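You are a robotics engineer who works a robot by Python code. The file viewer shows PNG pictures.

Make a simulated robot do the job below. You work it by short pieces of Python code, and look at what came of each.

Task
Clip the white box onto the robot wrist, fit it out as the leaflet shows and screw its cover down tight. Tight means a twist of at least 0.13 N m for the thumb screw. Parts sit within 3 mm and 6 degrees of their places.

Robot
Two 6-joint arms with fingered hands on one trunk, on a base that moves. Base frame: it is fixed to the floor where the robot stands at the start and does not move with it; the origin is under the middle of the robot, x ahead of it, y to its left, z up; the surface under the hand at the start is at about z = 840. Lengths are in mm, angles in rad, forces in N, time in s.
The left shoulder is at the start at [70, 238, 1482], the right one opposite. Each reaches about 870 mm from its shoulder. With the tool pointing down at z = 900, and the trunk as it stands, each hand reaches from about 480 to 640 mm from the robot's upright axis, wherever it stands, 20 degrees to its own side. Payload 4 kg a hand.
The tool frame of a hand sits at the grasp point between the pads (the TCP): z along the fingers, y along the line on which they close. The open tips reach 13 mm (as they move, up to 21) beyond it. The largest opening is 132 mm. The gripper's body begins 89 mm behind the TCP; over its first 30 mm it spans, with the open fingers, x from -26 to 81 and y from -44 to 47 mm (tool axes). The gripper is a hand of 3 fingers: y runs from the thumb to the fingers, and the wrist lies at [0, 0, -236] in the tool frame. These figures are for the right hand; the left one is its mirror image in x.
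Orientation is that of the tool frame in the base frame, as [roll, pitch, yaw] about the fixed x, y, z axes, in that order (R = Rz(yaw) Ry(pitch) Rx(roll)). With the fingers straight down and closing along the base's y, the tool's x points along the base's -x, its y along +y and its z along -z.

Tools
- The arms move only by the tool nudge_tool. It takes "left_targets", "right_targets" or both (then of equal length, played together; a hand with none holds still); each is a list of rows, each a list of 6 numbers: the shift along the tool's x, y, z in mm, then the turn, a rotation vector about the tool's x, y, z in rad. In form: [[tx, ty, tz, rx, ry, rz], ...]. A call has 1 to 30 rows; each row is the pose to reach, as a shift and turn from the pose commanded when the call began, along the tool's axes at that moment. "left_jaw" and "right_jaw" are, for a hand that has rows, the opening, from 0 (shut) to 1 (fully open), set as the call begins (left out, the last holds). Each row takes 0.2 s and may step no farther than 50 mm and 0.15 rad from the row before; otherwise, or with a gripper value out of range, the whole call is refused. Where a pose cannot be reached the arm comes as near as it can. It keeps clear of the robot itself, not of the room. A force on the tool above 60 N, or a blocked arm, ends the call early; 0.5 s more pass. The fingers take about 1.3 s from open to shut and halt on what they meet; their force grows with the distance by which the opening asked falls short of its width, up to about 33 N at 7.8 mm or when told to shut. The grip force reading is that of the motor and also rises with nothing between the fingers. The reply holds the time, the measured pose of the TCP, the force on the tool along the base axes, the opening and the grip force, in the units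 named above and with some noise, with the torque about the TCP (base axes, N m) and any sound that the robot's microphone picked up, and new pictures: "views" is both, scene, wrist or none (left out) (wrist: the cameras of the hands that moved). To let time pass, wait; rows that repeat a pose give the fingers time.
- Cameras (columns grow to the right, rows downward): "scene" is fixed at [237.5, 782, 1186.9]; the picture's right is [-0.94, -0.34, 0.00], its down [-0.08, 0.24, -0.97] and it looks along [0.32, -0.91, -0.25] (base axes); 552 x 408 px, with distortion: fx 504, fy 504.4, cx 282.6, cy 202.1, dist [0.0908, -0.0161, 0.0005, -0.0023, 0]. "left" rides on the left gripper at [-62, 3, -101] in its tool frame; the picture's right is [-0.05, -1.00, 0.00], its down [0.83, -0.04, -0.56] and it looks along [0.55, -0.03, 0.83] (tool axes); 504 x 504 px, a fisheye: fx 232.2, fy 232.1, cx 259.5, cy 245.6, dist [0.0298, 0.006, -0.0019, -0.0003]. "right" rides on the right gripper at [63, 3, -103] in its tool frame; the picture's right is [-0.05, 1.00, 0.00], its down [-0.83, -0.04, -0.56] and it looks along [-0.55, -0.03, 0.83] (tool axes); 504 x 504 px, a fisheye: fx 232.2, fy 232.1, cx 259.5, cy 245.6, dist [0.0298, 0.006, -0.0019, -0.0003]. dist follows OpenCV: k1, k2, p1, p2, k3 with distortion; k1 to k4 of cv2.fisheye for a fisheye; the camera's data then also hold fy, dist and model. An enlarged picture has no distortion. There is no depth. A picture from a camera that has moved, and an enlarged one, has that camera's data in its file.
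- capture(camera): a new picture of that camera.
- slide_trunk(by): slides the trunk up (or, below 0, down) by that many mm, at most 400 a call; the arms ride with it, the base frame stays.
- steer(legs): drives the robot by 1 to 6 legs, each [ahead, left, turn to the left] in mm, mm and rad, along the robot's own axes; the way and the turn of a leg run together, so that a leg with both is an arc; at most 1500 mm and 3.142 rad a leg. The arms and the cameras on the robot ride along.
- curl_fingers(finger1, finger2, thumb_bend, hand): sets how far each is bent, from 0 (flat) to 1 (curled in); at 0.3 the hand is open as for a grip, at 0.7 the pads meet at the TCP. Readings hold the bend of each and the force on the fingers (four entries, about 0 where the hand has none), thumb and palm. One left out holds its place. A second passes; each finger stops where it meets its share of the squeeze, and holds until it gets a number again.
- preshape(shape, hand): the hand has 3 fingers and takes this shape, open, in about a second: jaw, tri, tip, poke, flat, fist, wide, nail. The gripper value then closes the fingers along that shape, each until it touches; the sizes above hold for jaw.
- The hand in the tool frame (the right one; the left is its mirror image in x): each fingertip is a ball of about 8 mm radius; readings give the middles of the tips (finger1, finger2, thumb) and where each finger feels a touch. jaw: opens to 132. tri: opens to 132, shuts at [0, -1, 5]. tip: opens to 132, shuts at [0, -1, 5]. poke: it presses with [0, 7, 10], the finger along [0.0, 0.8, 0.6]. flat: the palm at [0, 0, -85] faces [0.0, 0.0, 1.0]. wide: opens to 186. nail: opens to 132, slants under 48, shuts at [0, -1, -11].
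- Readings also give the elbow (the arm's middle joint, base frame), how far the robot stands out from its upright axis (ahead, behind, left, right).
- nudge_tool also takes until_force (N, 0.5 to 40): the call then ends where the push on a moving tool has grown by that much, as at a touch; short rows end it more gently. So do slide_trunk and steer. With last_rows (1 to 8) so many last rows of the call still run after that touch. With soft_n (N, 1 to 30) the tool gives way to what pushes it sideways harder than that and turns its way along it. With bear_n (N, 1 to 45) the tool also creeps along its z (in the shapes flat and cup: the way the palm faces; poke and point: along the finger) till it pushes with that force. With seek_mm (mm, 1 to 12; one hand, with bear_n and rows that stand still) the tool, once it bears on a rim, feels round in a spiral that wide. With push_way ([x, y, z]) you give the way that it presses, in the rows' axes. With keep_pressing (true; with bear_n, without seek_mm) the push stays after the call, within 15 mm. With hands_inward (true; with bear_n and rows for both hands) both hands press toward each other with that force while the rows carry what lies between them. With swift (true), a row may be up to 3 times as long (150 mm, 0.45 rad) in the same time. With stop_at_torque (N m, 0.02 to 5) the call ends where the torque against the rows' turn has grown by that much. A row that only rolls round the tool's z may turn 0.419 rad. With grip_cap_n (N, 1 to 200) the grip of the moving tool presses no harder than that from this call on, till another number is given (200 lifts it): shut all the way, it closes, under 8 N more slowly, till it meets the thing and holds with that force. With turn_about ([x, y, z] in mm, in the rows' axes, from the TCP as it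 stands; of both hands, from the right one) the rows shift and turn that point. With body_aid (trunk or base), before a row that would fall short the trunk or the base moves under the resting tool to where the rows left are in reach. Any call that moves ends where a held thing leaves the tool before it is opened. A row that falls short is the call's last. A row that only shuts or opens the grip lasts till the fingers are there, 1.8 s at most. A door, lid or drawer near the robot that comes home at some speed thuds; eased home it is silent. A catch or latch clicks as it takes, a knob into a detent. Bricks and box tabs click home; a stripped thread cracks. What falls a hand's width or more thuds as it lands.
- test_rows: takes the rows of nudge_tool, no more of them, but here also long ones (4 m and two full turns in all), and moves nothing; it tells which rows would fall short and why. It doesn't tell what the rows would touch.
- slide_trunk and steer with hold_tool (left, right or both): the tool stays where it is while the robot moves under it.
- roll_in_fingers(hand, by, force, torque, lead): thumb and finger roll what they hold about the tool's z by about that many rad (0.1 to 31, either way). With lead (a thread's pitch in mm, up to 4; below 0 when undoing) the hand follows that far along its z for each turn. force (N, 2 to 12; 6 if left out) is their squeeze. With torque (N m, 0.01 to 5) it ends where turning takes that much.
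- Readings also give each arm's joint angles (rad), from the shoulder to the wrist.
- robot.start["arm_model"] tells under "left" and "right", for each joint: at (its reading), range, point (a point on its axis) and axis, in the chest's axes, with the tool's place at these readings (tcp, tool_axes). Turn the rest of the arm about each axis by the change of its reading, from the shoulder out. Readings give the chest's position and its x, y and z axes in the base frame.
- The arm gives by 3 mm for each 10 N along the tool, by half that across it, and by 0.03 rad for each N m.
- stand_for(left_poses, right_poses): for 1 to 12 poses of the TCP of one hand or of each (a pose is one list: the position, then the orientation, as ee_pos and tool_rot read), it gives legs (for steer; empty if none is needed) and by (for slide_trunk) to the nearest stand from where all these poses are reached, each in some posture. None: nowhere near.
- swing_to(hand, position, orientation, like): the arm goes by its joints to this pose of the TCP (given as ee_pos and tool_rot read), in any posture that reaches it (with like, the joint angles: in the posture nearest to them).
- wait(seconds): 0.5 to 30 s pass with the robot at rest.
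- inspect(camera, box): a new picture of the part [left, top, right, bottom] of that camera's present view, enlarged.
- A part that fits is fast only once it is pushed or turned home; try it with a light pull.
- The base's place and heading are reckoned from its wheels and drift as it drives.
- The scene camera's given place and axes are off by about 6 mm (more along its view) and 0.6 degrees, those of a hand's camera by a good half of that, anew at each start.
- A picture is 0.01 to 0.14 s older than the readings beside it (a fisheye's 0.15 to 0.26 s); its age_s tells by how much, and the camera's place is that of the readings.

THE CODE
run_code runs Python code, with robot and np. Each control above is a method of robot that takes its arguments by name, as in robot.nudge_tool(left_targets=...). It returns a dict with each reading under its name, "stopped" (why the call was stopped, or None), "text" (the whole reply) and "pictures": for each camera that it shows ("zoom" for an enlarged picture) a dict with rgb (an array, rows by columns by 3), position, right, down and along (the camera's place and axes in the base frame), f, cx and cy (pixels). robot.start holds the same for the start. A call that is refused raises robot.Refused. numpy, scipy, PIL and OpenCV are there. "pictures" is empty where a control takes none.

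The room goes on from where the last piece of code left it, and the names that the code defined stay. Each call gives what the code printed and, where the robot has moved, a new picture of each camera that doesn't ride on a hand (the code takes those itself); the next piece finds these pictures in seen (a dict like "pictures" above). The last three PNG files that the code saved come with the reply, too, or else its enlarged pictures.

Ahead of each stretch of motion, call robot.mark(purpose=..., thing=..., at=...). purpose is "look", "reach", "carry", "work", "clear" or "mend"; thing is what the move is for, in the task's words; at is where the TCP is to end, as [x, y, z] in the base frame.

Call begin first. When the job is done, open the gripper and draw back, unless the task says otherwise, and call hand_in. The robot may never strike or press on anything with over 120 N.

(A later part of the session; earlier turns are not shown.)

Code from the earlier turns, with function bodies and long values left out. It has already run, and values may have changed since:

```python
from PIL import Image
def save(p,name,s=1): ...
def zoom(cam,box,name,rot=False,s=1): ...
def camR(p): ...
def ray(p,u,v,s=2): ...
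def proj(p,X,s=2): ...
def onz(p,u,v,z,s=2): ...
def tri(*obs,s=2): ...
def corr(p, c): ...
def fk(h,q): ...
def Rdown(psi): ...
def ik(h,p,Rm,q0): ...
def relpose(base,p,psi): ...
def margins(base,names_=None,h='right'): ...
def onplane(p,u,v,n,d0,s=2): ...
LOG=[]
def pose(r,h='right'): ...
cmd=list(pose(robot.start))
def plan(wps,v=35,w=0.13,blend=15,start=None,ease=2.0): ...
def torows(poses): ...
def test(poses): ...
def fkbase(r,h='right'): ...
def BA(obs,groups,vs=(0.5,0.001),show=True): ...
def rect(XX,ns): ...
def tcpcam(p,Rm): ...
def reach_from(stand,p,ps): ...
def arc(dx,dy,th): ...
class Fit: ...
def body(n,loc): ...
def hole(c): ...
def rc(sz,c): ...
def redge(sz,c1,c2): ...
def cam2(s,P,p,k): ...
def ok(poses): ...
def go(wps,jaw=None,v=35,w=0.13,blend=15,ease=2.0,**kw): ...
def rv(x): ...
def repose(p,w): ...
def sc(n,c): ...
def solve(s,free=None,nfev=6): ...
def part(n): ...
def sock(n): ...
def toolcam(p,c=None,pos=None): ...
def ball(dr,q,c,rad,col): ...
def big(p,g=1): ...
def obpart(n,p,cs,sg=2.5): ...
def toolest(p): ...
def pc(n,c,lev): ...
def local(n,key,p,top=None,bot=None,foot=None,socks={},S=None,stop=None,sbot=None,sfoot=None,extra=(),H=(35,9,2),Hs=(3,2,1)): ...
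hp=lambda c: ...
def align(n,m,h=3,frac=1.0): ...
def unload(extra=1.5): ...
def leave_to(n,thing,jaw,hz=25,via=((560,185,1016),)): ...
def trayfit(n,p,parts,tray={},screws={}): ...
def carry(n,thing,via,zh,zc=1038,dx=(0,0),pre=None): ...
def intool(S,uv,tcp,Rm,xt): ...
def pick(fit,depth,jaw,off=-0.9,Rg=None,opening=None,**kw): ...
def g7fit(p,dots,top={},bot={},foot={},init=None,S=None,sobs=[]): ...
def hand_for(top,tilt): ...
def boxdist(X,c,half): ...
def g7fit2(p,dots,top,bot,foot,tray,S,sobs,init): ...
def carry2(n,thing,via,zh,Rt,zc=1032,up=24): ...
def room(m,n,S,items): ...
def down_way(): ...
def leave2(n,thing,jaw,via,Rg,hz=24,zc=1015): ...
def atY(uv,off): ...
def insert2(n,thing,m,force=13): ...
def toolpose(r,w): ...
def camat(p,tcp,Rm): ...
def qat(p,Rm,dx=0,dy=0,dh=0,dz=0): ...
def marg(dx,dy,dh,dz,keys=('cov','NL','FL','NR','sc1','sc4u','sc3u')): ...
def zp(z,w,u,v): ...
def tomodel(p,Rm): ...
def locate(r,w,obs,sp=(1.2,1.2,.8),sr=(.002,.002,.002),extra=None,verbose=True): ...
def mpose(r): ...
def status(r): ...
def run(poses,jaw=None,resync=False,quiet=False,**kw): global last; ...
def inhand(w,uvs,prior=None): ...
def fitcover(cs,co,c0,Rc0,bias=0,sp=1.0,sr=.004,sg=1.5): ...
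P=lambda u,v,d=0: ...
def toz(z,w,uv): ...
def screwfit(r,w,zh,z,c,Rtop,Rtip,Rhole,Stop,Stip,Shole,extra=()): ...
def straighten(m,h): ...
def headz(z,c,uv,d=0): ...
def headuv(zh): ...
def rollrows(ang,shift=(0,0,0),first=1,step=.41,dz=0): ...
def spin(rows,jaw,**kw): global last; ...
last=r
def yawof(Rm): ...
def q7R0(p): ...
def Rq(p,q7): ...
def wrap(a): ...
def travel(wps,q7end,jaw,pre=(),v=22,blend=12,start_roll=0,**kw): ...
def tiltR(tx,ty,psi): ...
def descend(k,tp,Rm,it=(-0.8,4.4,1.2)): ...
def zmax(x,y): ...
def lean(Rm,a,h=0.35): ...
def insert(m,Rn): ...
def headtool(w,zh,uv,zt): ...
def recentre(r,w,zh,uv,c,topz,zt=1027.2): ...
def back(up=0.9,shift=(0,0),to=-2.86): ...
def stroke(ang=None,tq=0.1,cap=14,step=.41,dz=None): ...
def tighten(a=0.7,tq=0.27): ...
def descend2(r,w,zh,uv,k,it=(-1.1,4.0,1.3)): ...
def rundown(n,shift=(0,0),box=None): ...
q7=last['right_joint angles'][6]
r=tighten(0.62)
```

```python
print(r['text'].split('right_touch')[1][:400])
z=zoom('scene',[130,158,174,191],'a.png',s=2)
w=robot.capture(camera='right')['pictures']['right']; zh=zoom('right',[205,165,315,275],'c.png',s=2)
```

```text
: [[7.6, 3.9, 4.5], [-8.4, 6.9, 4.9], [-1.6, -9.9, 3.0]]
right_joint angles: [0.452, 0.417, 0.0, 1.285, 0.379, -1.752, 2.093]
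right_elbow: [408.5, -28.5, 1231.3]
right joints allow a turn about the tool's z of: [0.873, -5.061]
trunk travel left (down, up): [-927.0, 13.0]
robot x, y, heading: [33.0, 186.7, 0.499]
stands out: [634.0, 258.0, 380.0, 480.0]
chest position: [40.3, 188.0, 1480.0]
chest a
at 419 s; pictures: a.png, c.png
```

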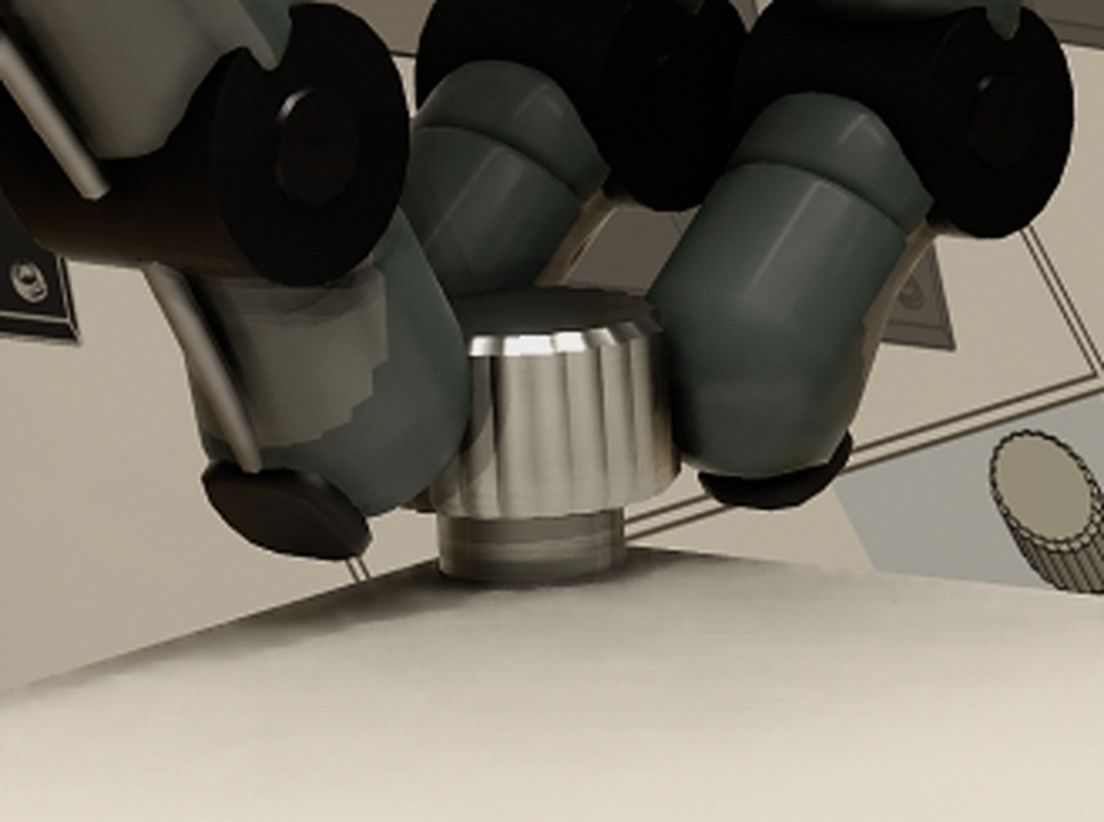

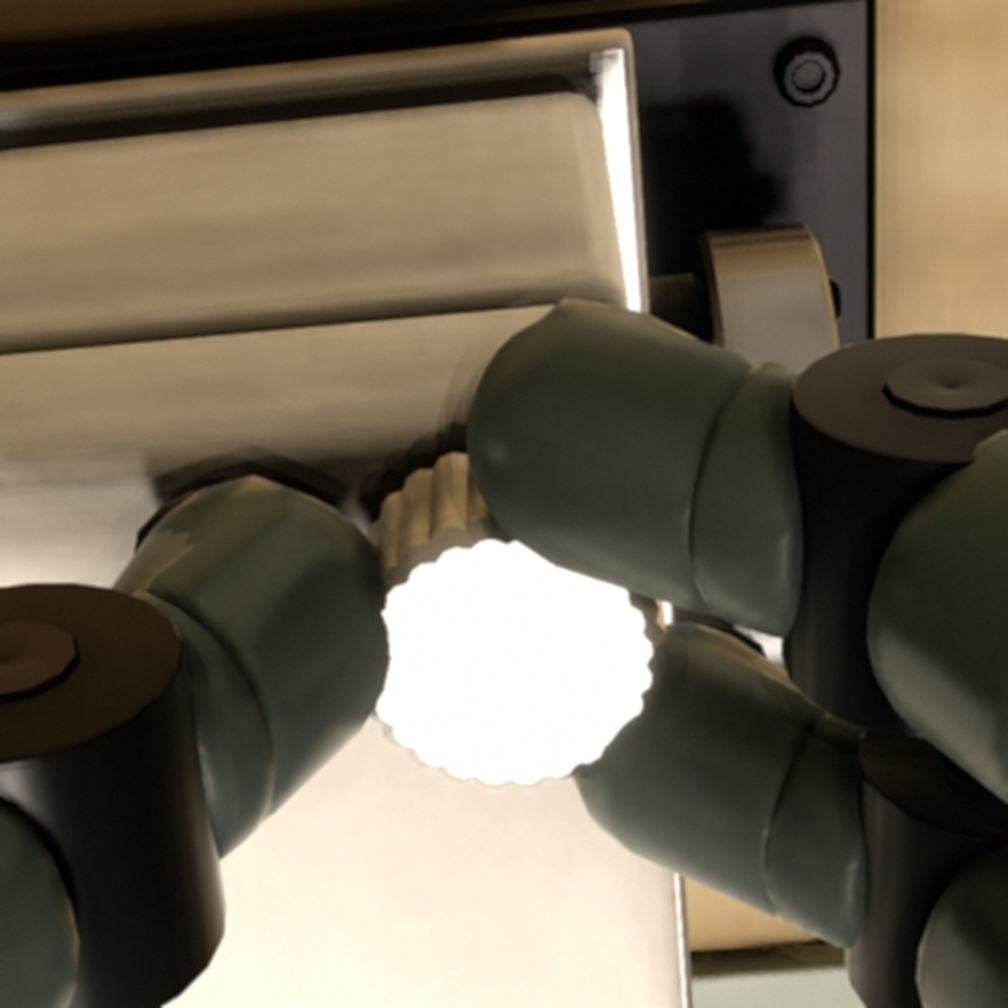

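```python
rows=[[-1.8*min(1,(i+1)/3),0,0,0,0,float(a)] for i,a in enumerate(np.linspace(0,.5,6)[1:])]
r=spin(rows,0,stop_at_torque=0.2)
w=robot.capture(camera='right')['pictures']['right']; zh=zoom('right',[205,165,315,275],'c.png',s=2)
```

```text
t=420.8 stop=None pos=[ 708.68   77.84 1023.7 ] psi=-126.78 tilt=[8.55 3.09] meas-cmd=[ 1.98 -1.26 -1.69] [ 4.46 -5.59  2.03] F=[6.6, -4.4, 1.2] M=[-0.01, 0.03, 0.15] w=10.5 gf=23.0 ff=[13.1, 13.2, 0.1, 0.0, 18.3, 0.0]
   > right joints allow a turn about the tool's z of: [0.349, -5.585]
   q7 2.595 [[12.4, 2.4, 3.3], [-12.0, 12.1, 5.9], [0.1, -16.0, 3.7]] [[6.4, 0.1, 3.2], [-9.1, 7.1, 6.6], [-1.8, -10.0, 3.8]]
at 421 s; pictures: scene, c.png
```

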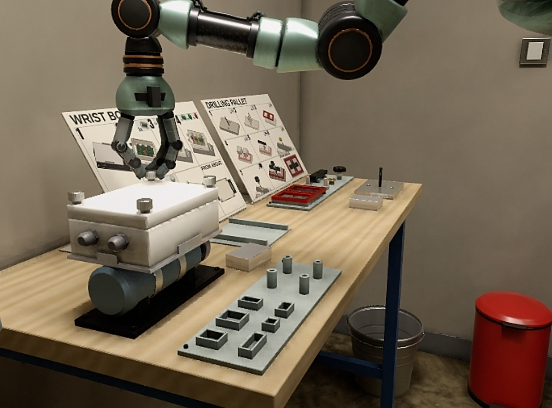

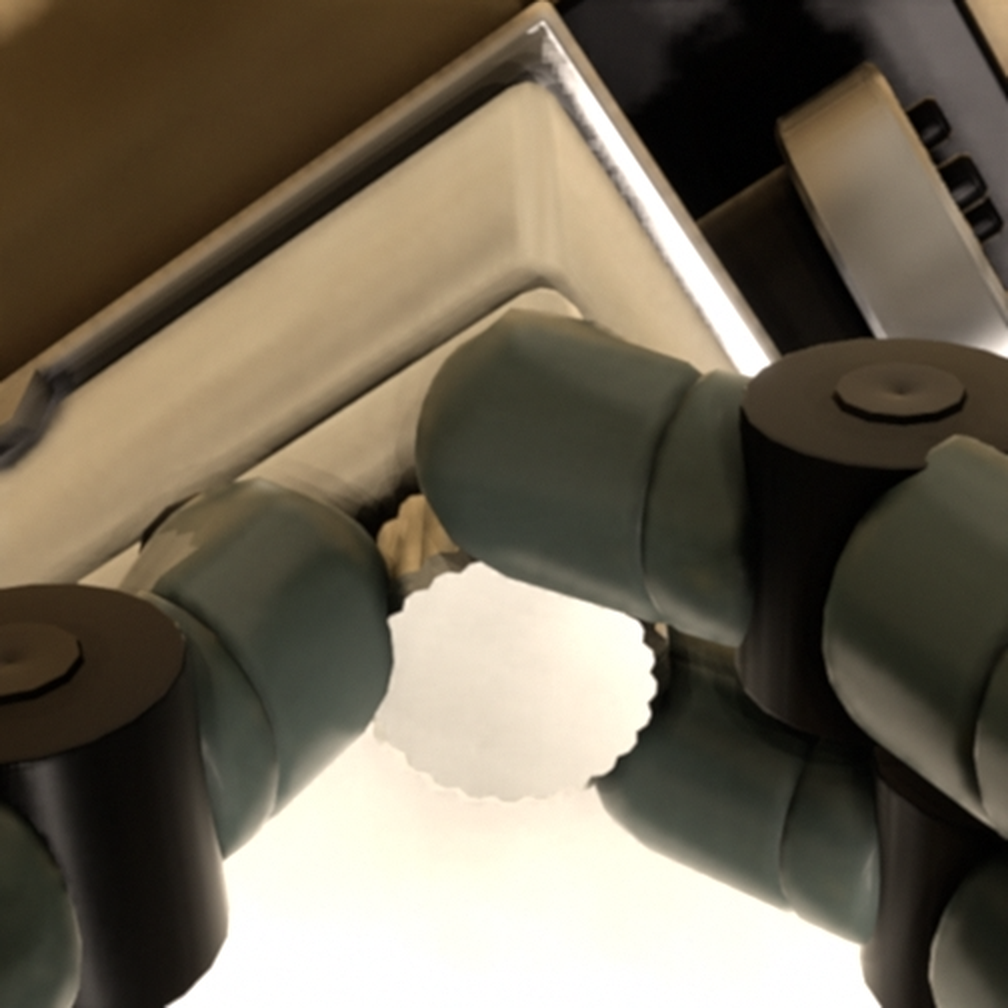

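```python
robot.mark(purpose='mend',thing='thumb screw',at=[707,79,1026])
rows=[[0,0,0,0,0,0]]+rollrows(-1.3,shift=(0,0,-0.5),first=2)
r=spin(rows,25/132)
w=robot.capture(camera='right')['pictures']['right']; zh=zoom('right',[205,165,315,275],'c.png',s=2)
z=zoom('scene',[130,158,174,191],'a.png',s=2)
```

```text
t=424.8 stop=None pos=[ 705.88   78.54 1024.3 ] psi=-52.41 tilt=[-4.39  2.42] meas-cmd=[-0.82 -0.56 -1.59] [ 3.81  7.35 -0.  ] F=[-0.3, 0.8, -0.5] M=[0.04, 0.0, -0.03] w=24.5 gf=0.0 ff=[0.0, 0.0, 0.0, 0.0, 0.0, 0.1]
   > right joints allow a turn about the tool's z of: [1.571, -4.189]
   q7 1.293 [[11.1, 20.5, 4.9], [-12.4, 20.6, 5.5], [0.3, -21.5, 4.7]] None
at 425 s; pictures: scene, c.png, a.png
```

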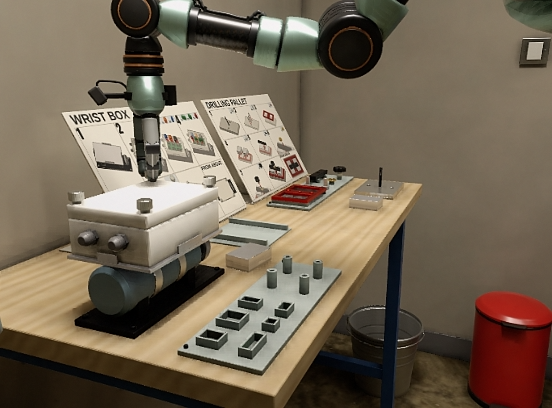

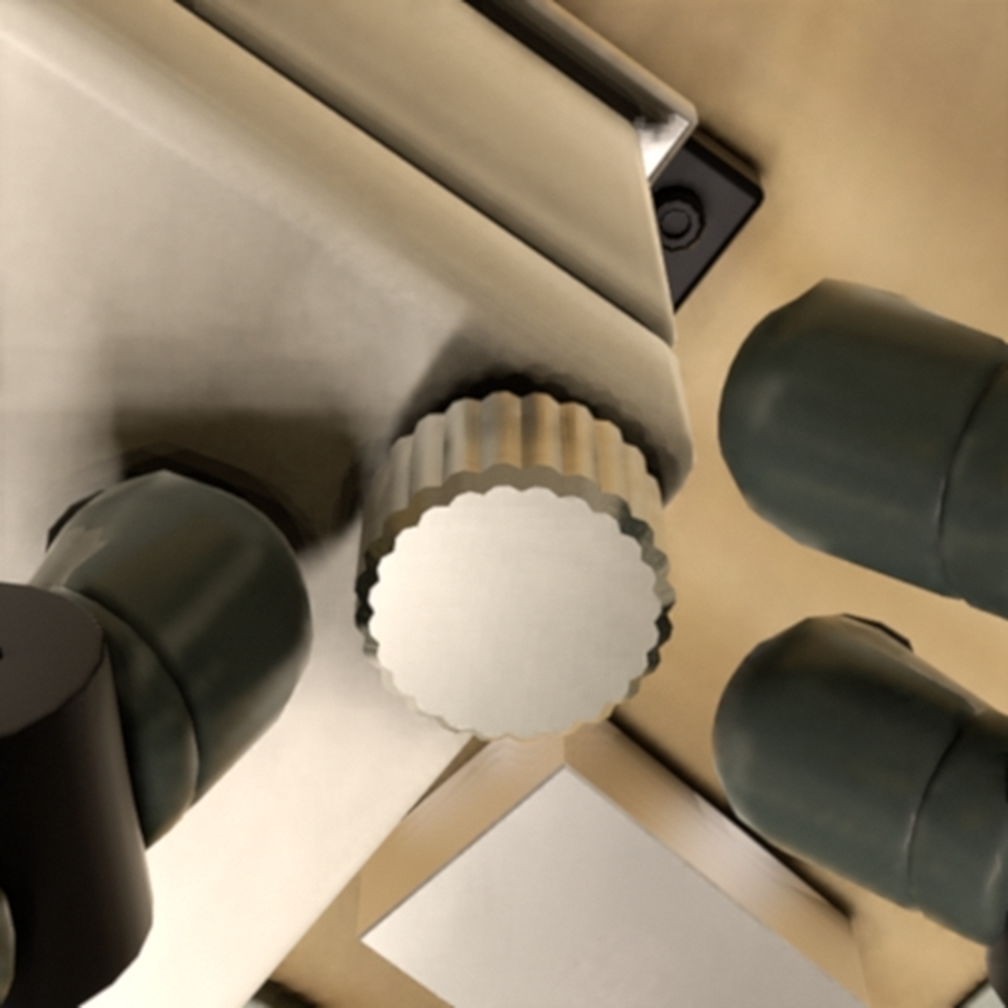

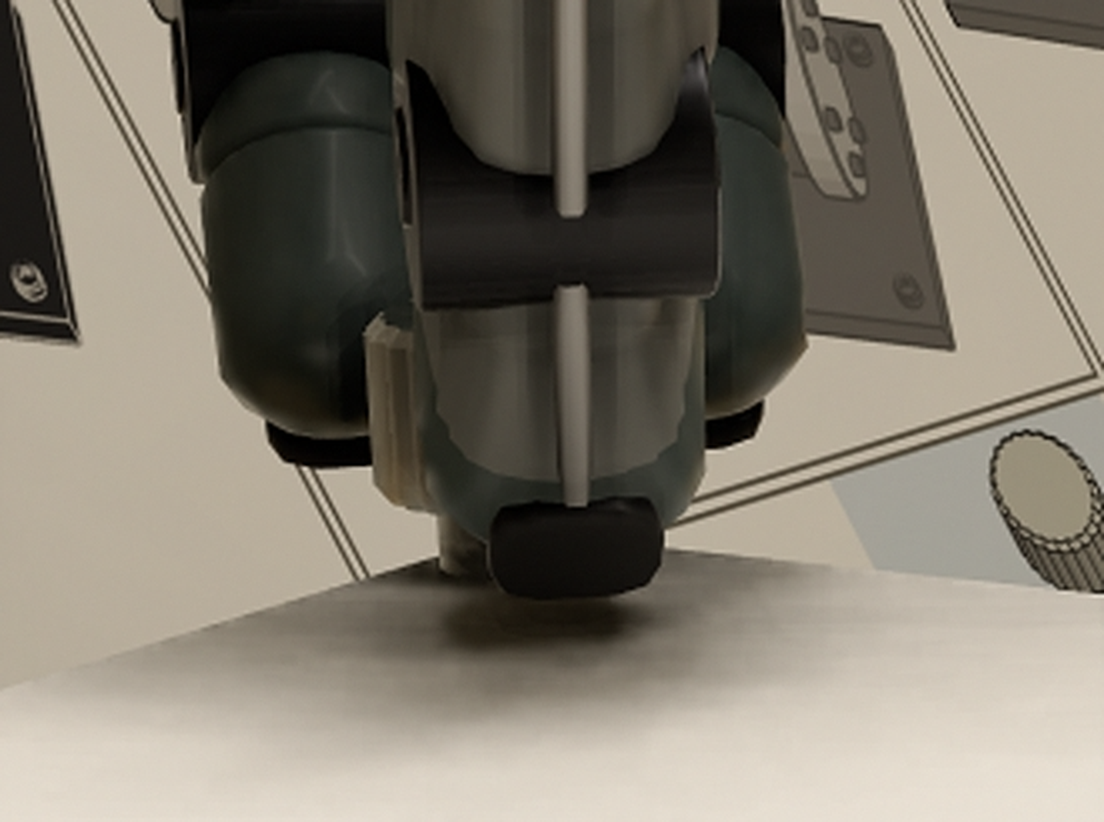

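```python
print(headtool(w,zh,(515,611),3.0))
robot.mark(purpose='work',thing='thumb screw',at=[707,79,1025])
sh=[1.3,0.2,0]
rows=[sh+[0,0,0]]*5+[sh+[0,0,float(a)] for a in (.08,.17,.26,.33)]
r=spin(rows,0,grip_cap_n=21,stop_at_torque=0.26)
w=robot.capture(camera='right')['pictures']['right']; zh=zoom('right',[205,165,315,275],'c.png',s=2)
```

```text
[0.75 0.39 3.  ]
t=427.2 stop=None pos=[ 706.48   80.84 1026.1 ] psi=-71.04 tilt=[0.43 1.83] meas-cmd=[-1.37  1.11  0.2 ] [3.21 2.54 5.01] F=[0.5, 2.2, -0.3] M=[-0.02, 0.0, 0.23] w=10.5 gf=20.8 ff=[19.4, 8.8, 0.0, 0.0, 21.5, 0.0]
   > right joints allow a turn about the tool's z of: [1.396, -4.538]
   q7 1.621 [[12.2, 10.9, 4.8], [-12.6, 11.1, 5.3], [0.1, -14.5, 4.1]] [[7.9, 7.8, 5.2], [-7.3, 7.4, 4.3], [0.7, -7.9, 4.0]]
at 427 s; pictures: scene, c.png
```

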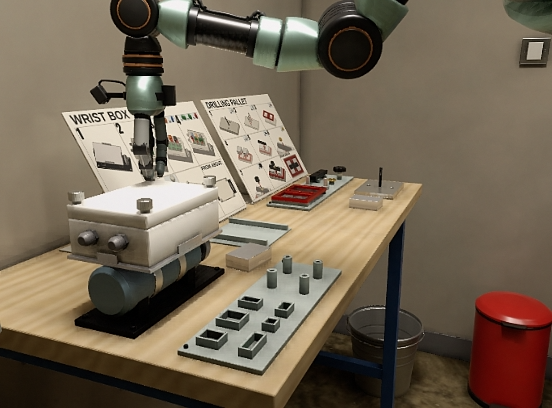

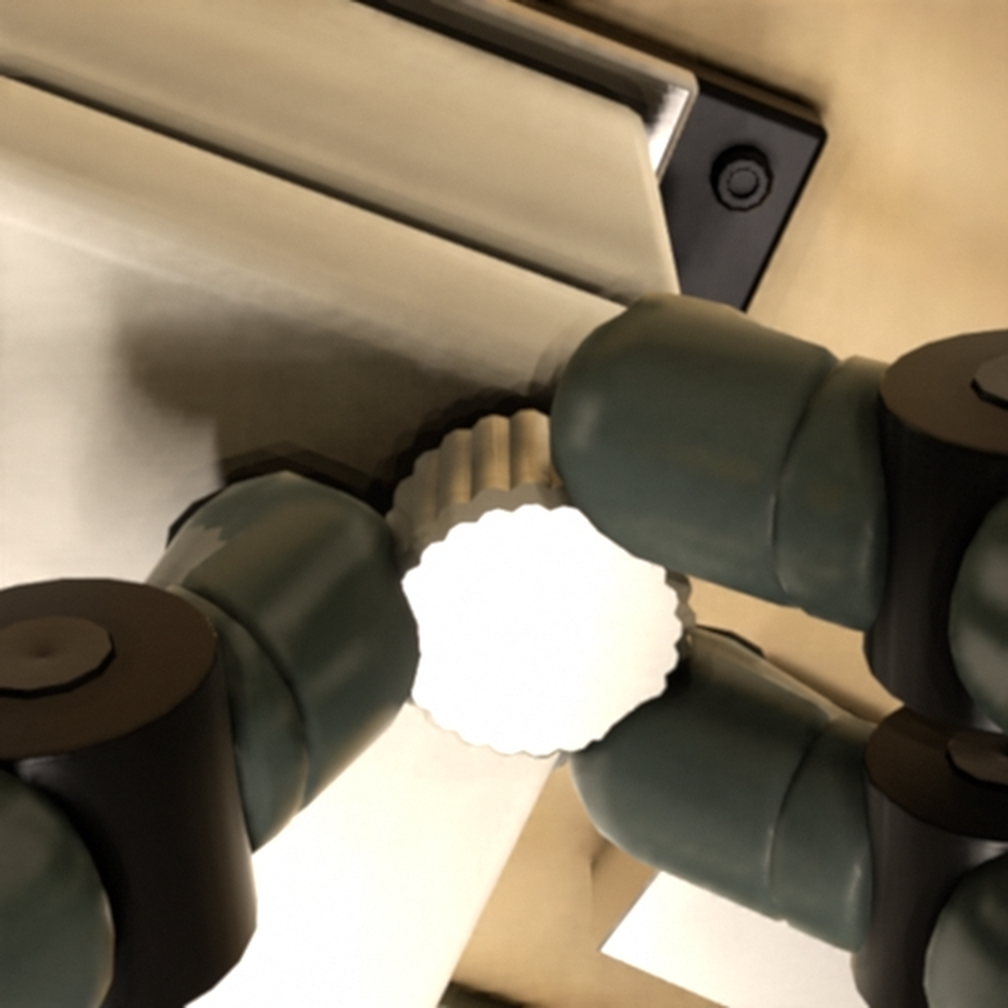

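```python
p0=cmd[0].copy()
robot.mark(purpose='clear',thing='thumb screw',at=[600,-30,1120])
r=travel([p0+[0,0,55],[660,30,1105],[600,-30,1120]],0.3,0.6,pre=[p0],v=22,blend=12,start_roll=2,swift=True,grip_cap_n=200)
w=robot.capture(camera='right')['pictures']['right']; save(w,'b.png',2)
z=zoom('scene',[55,155,235,290],'a.png',s=2)
z2=zoom('scene',[200,140,440,320],'c.png',s=2)
```

```text
13 rows, roll -1.77
t=432.1 stop=None pos=[ 598.17  -28.55 1120.9 ] psi=30.09 tilt=[ 2.88 -1.8 ] meas-cmd=[-1.83  1.45  0.9 ] [-0.4   0.08 -2.08] F=[0.2, -0.1, 0.1] M=[0.01, 0.01, 0.04] w=77.7 gf=0.0 ff=[0.0, 0.0, 0.1, 0.0, 0.0, 0.1]
   > right joints allow a turn about the tool's z of: [2.618, -3.316]
   q7 0.328 [[11.8, 46.9, 5.4], [-11.8, 46.8, 5.0], [-0.1, -48.5, 3.8]] None
at 432 s; pictures: scene, b.png, a.png, c.png
```

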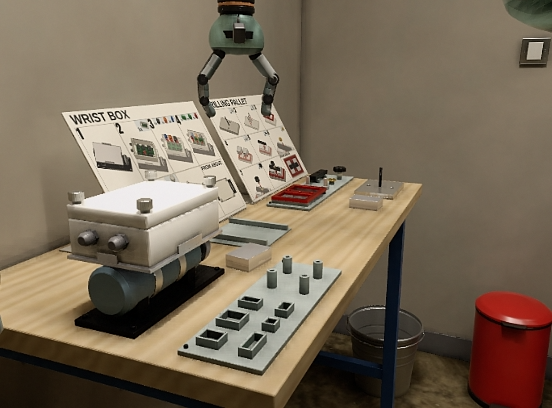

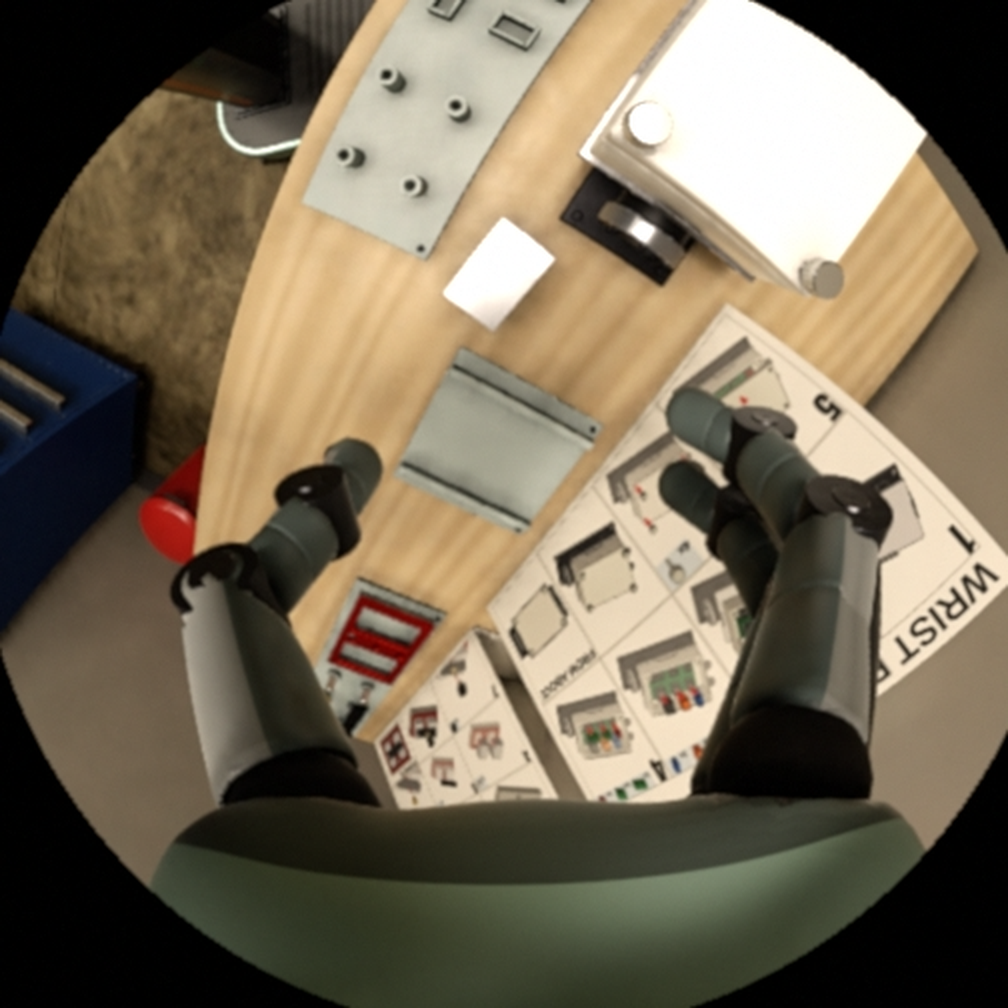

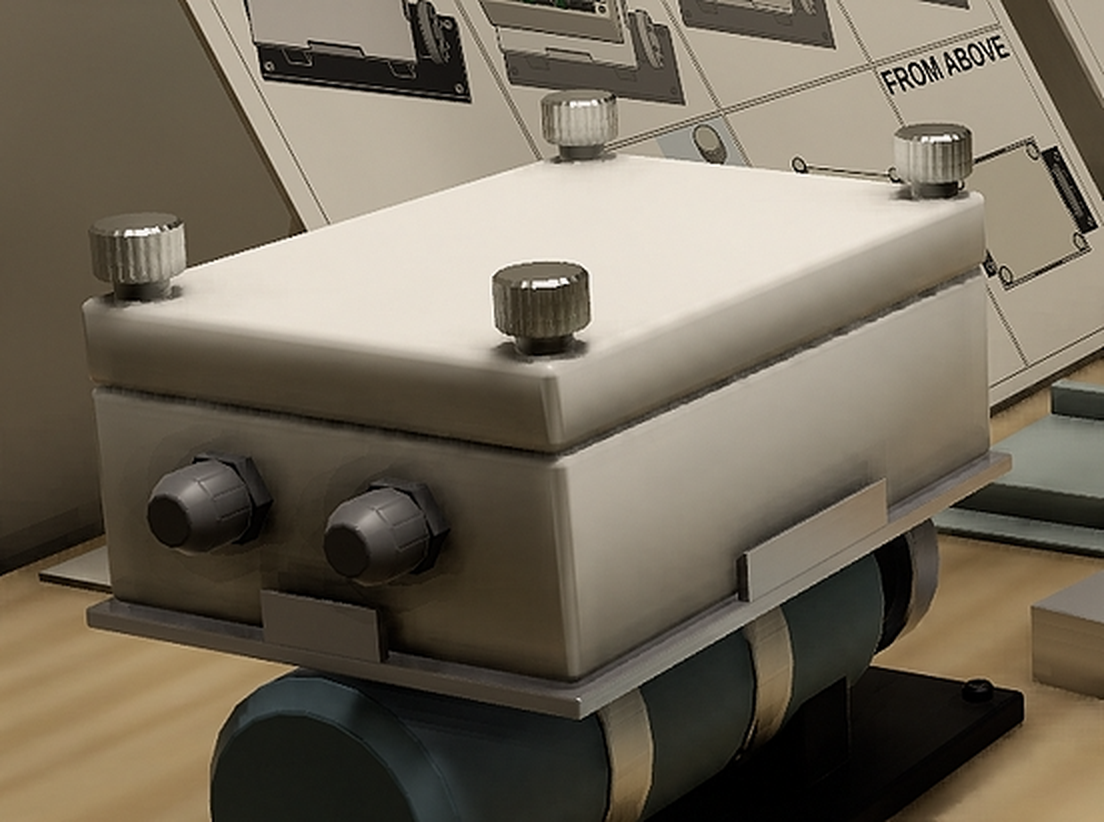

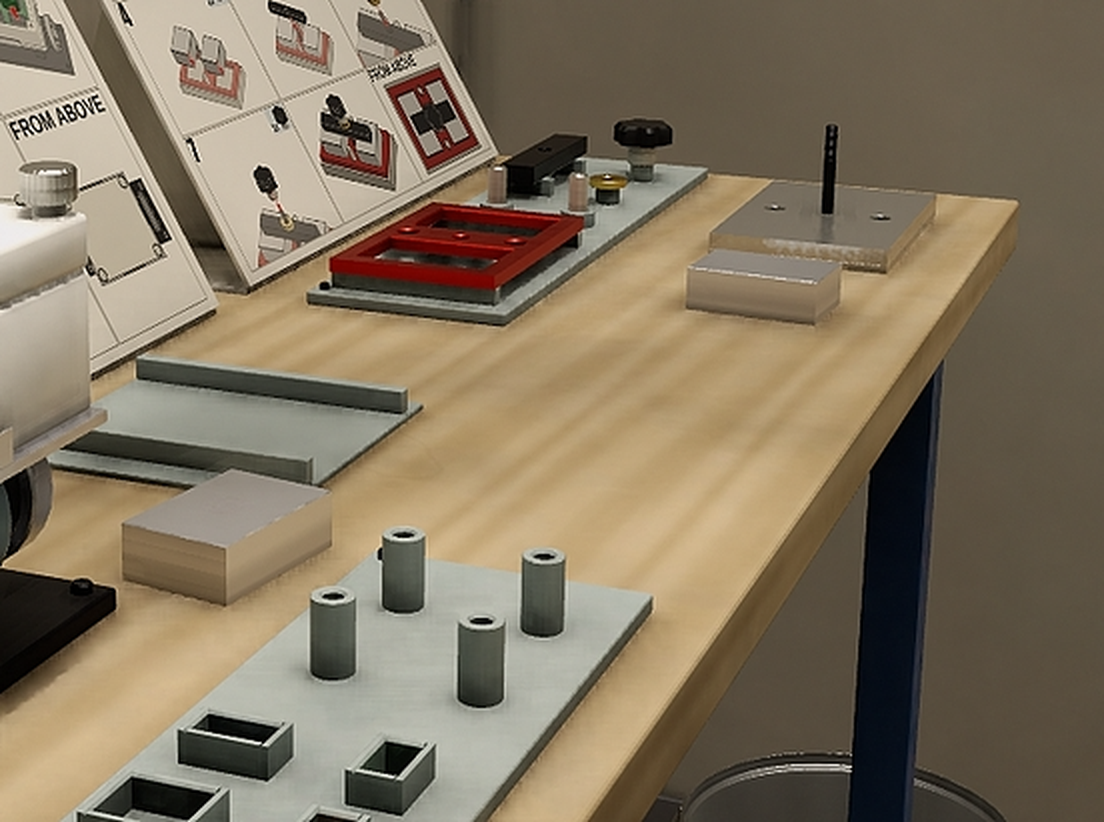

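```python
for c,uv in {'FL':(136,221),'NL':(540,272),'NR':(934,130),'FR':(579,95)}.items(): print(c,headz(z,c,uv))
print([(x['t'],l) for x in LOG for l in x['text'].split('\n') if l.startswith('heard')])
s0=robot.start['pictures']['scene']['rgb']; s1=seen['scene']['rgb']
Image.fromarray(np.concatenate([s0,s1],1)).save('a.png')
```

```text
FL [ 0.06  0.05 17.  ]
NL [-0.51 -0.36 16.75]
NR [ 0.05  0.02 16.83]
FR [-0.32 -0.22 16.89]
[(24.5, 'heard: snap'), (43.4, 'heard: snap'), (57.2, 'heard: snap'), (70.8, 'heard: snap'), (102.8, 'heard: snap'), (119.3, 'heard: snap'), (132.6, 'heard: snap')]
at 432 s; pictures: a.png
```

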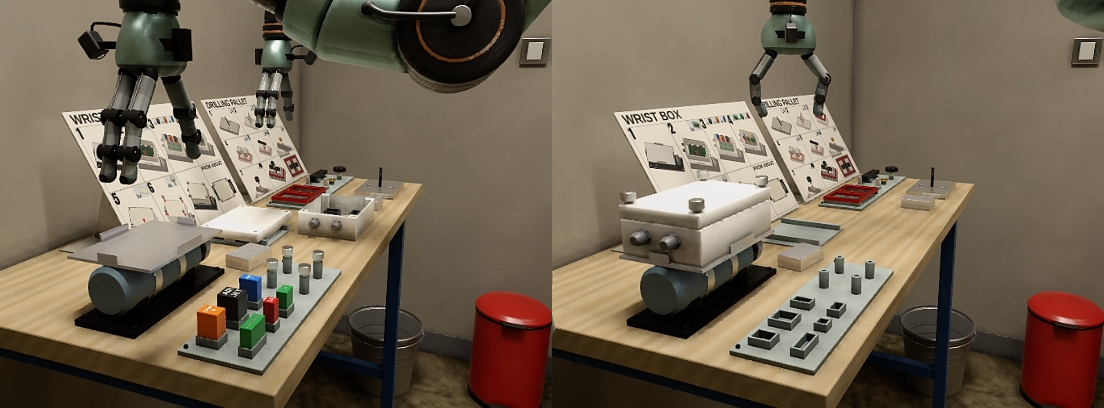

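Request:
hand_in()

```text
Handed in.
```

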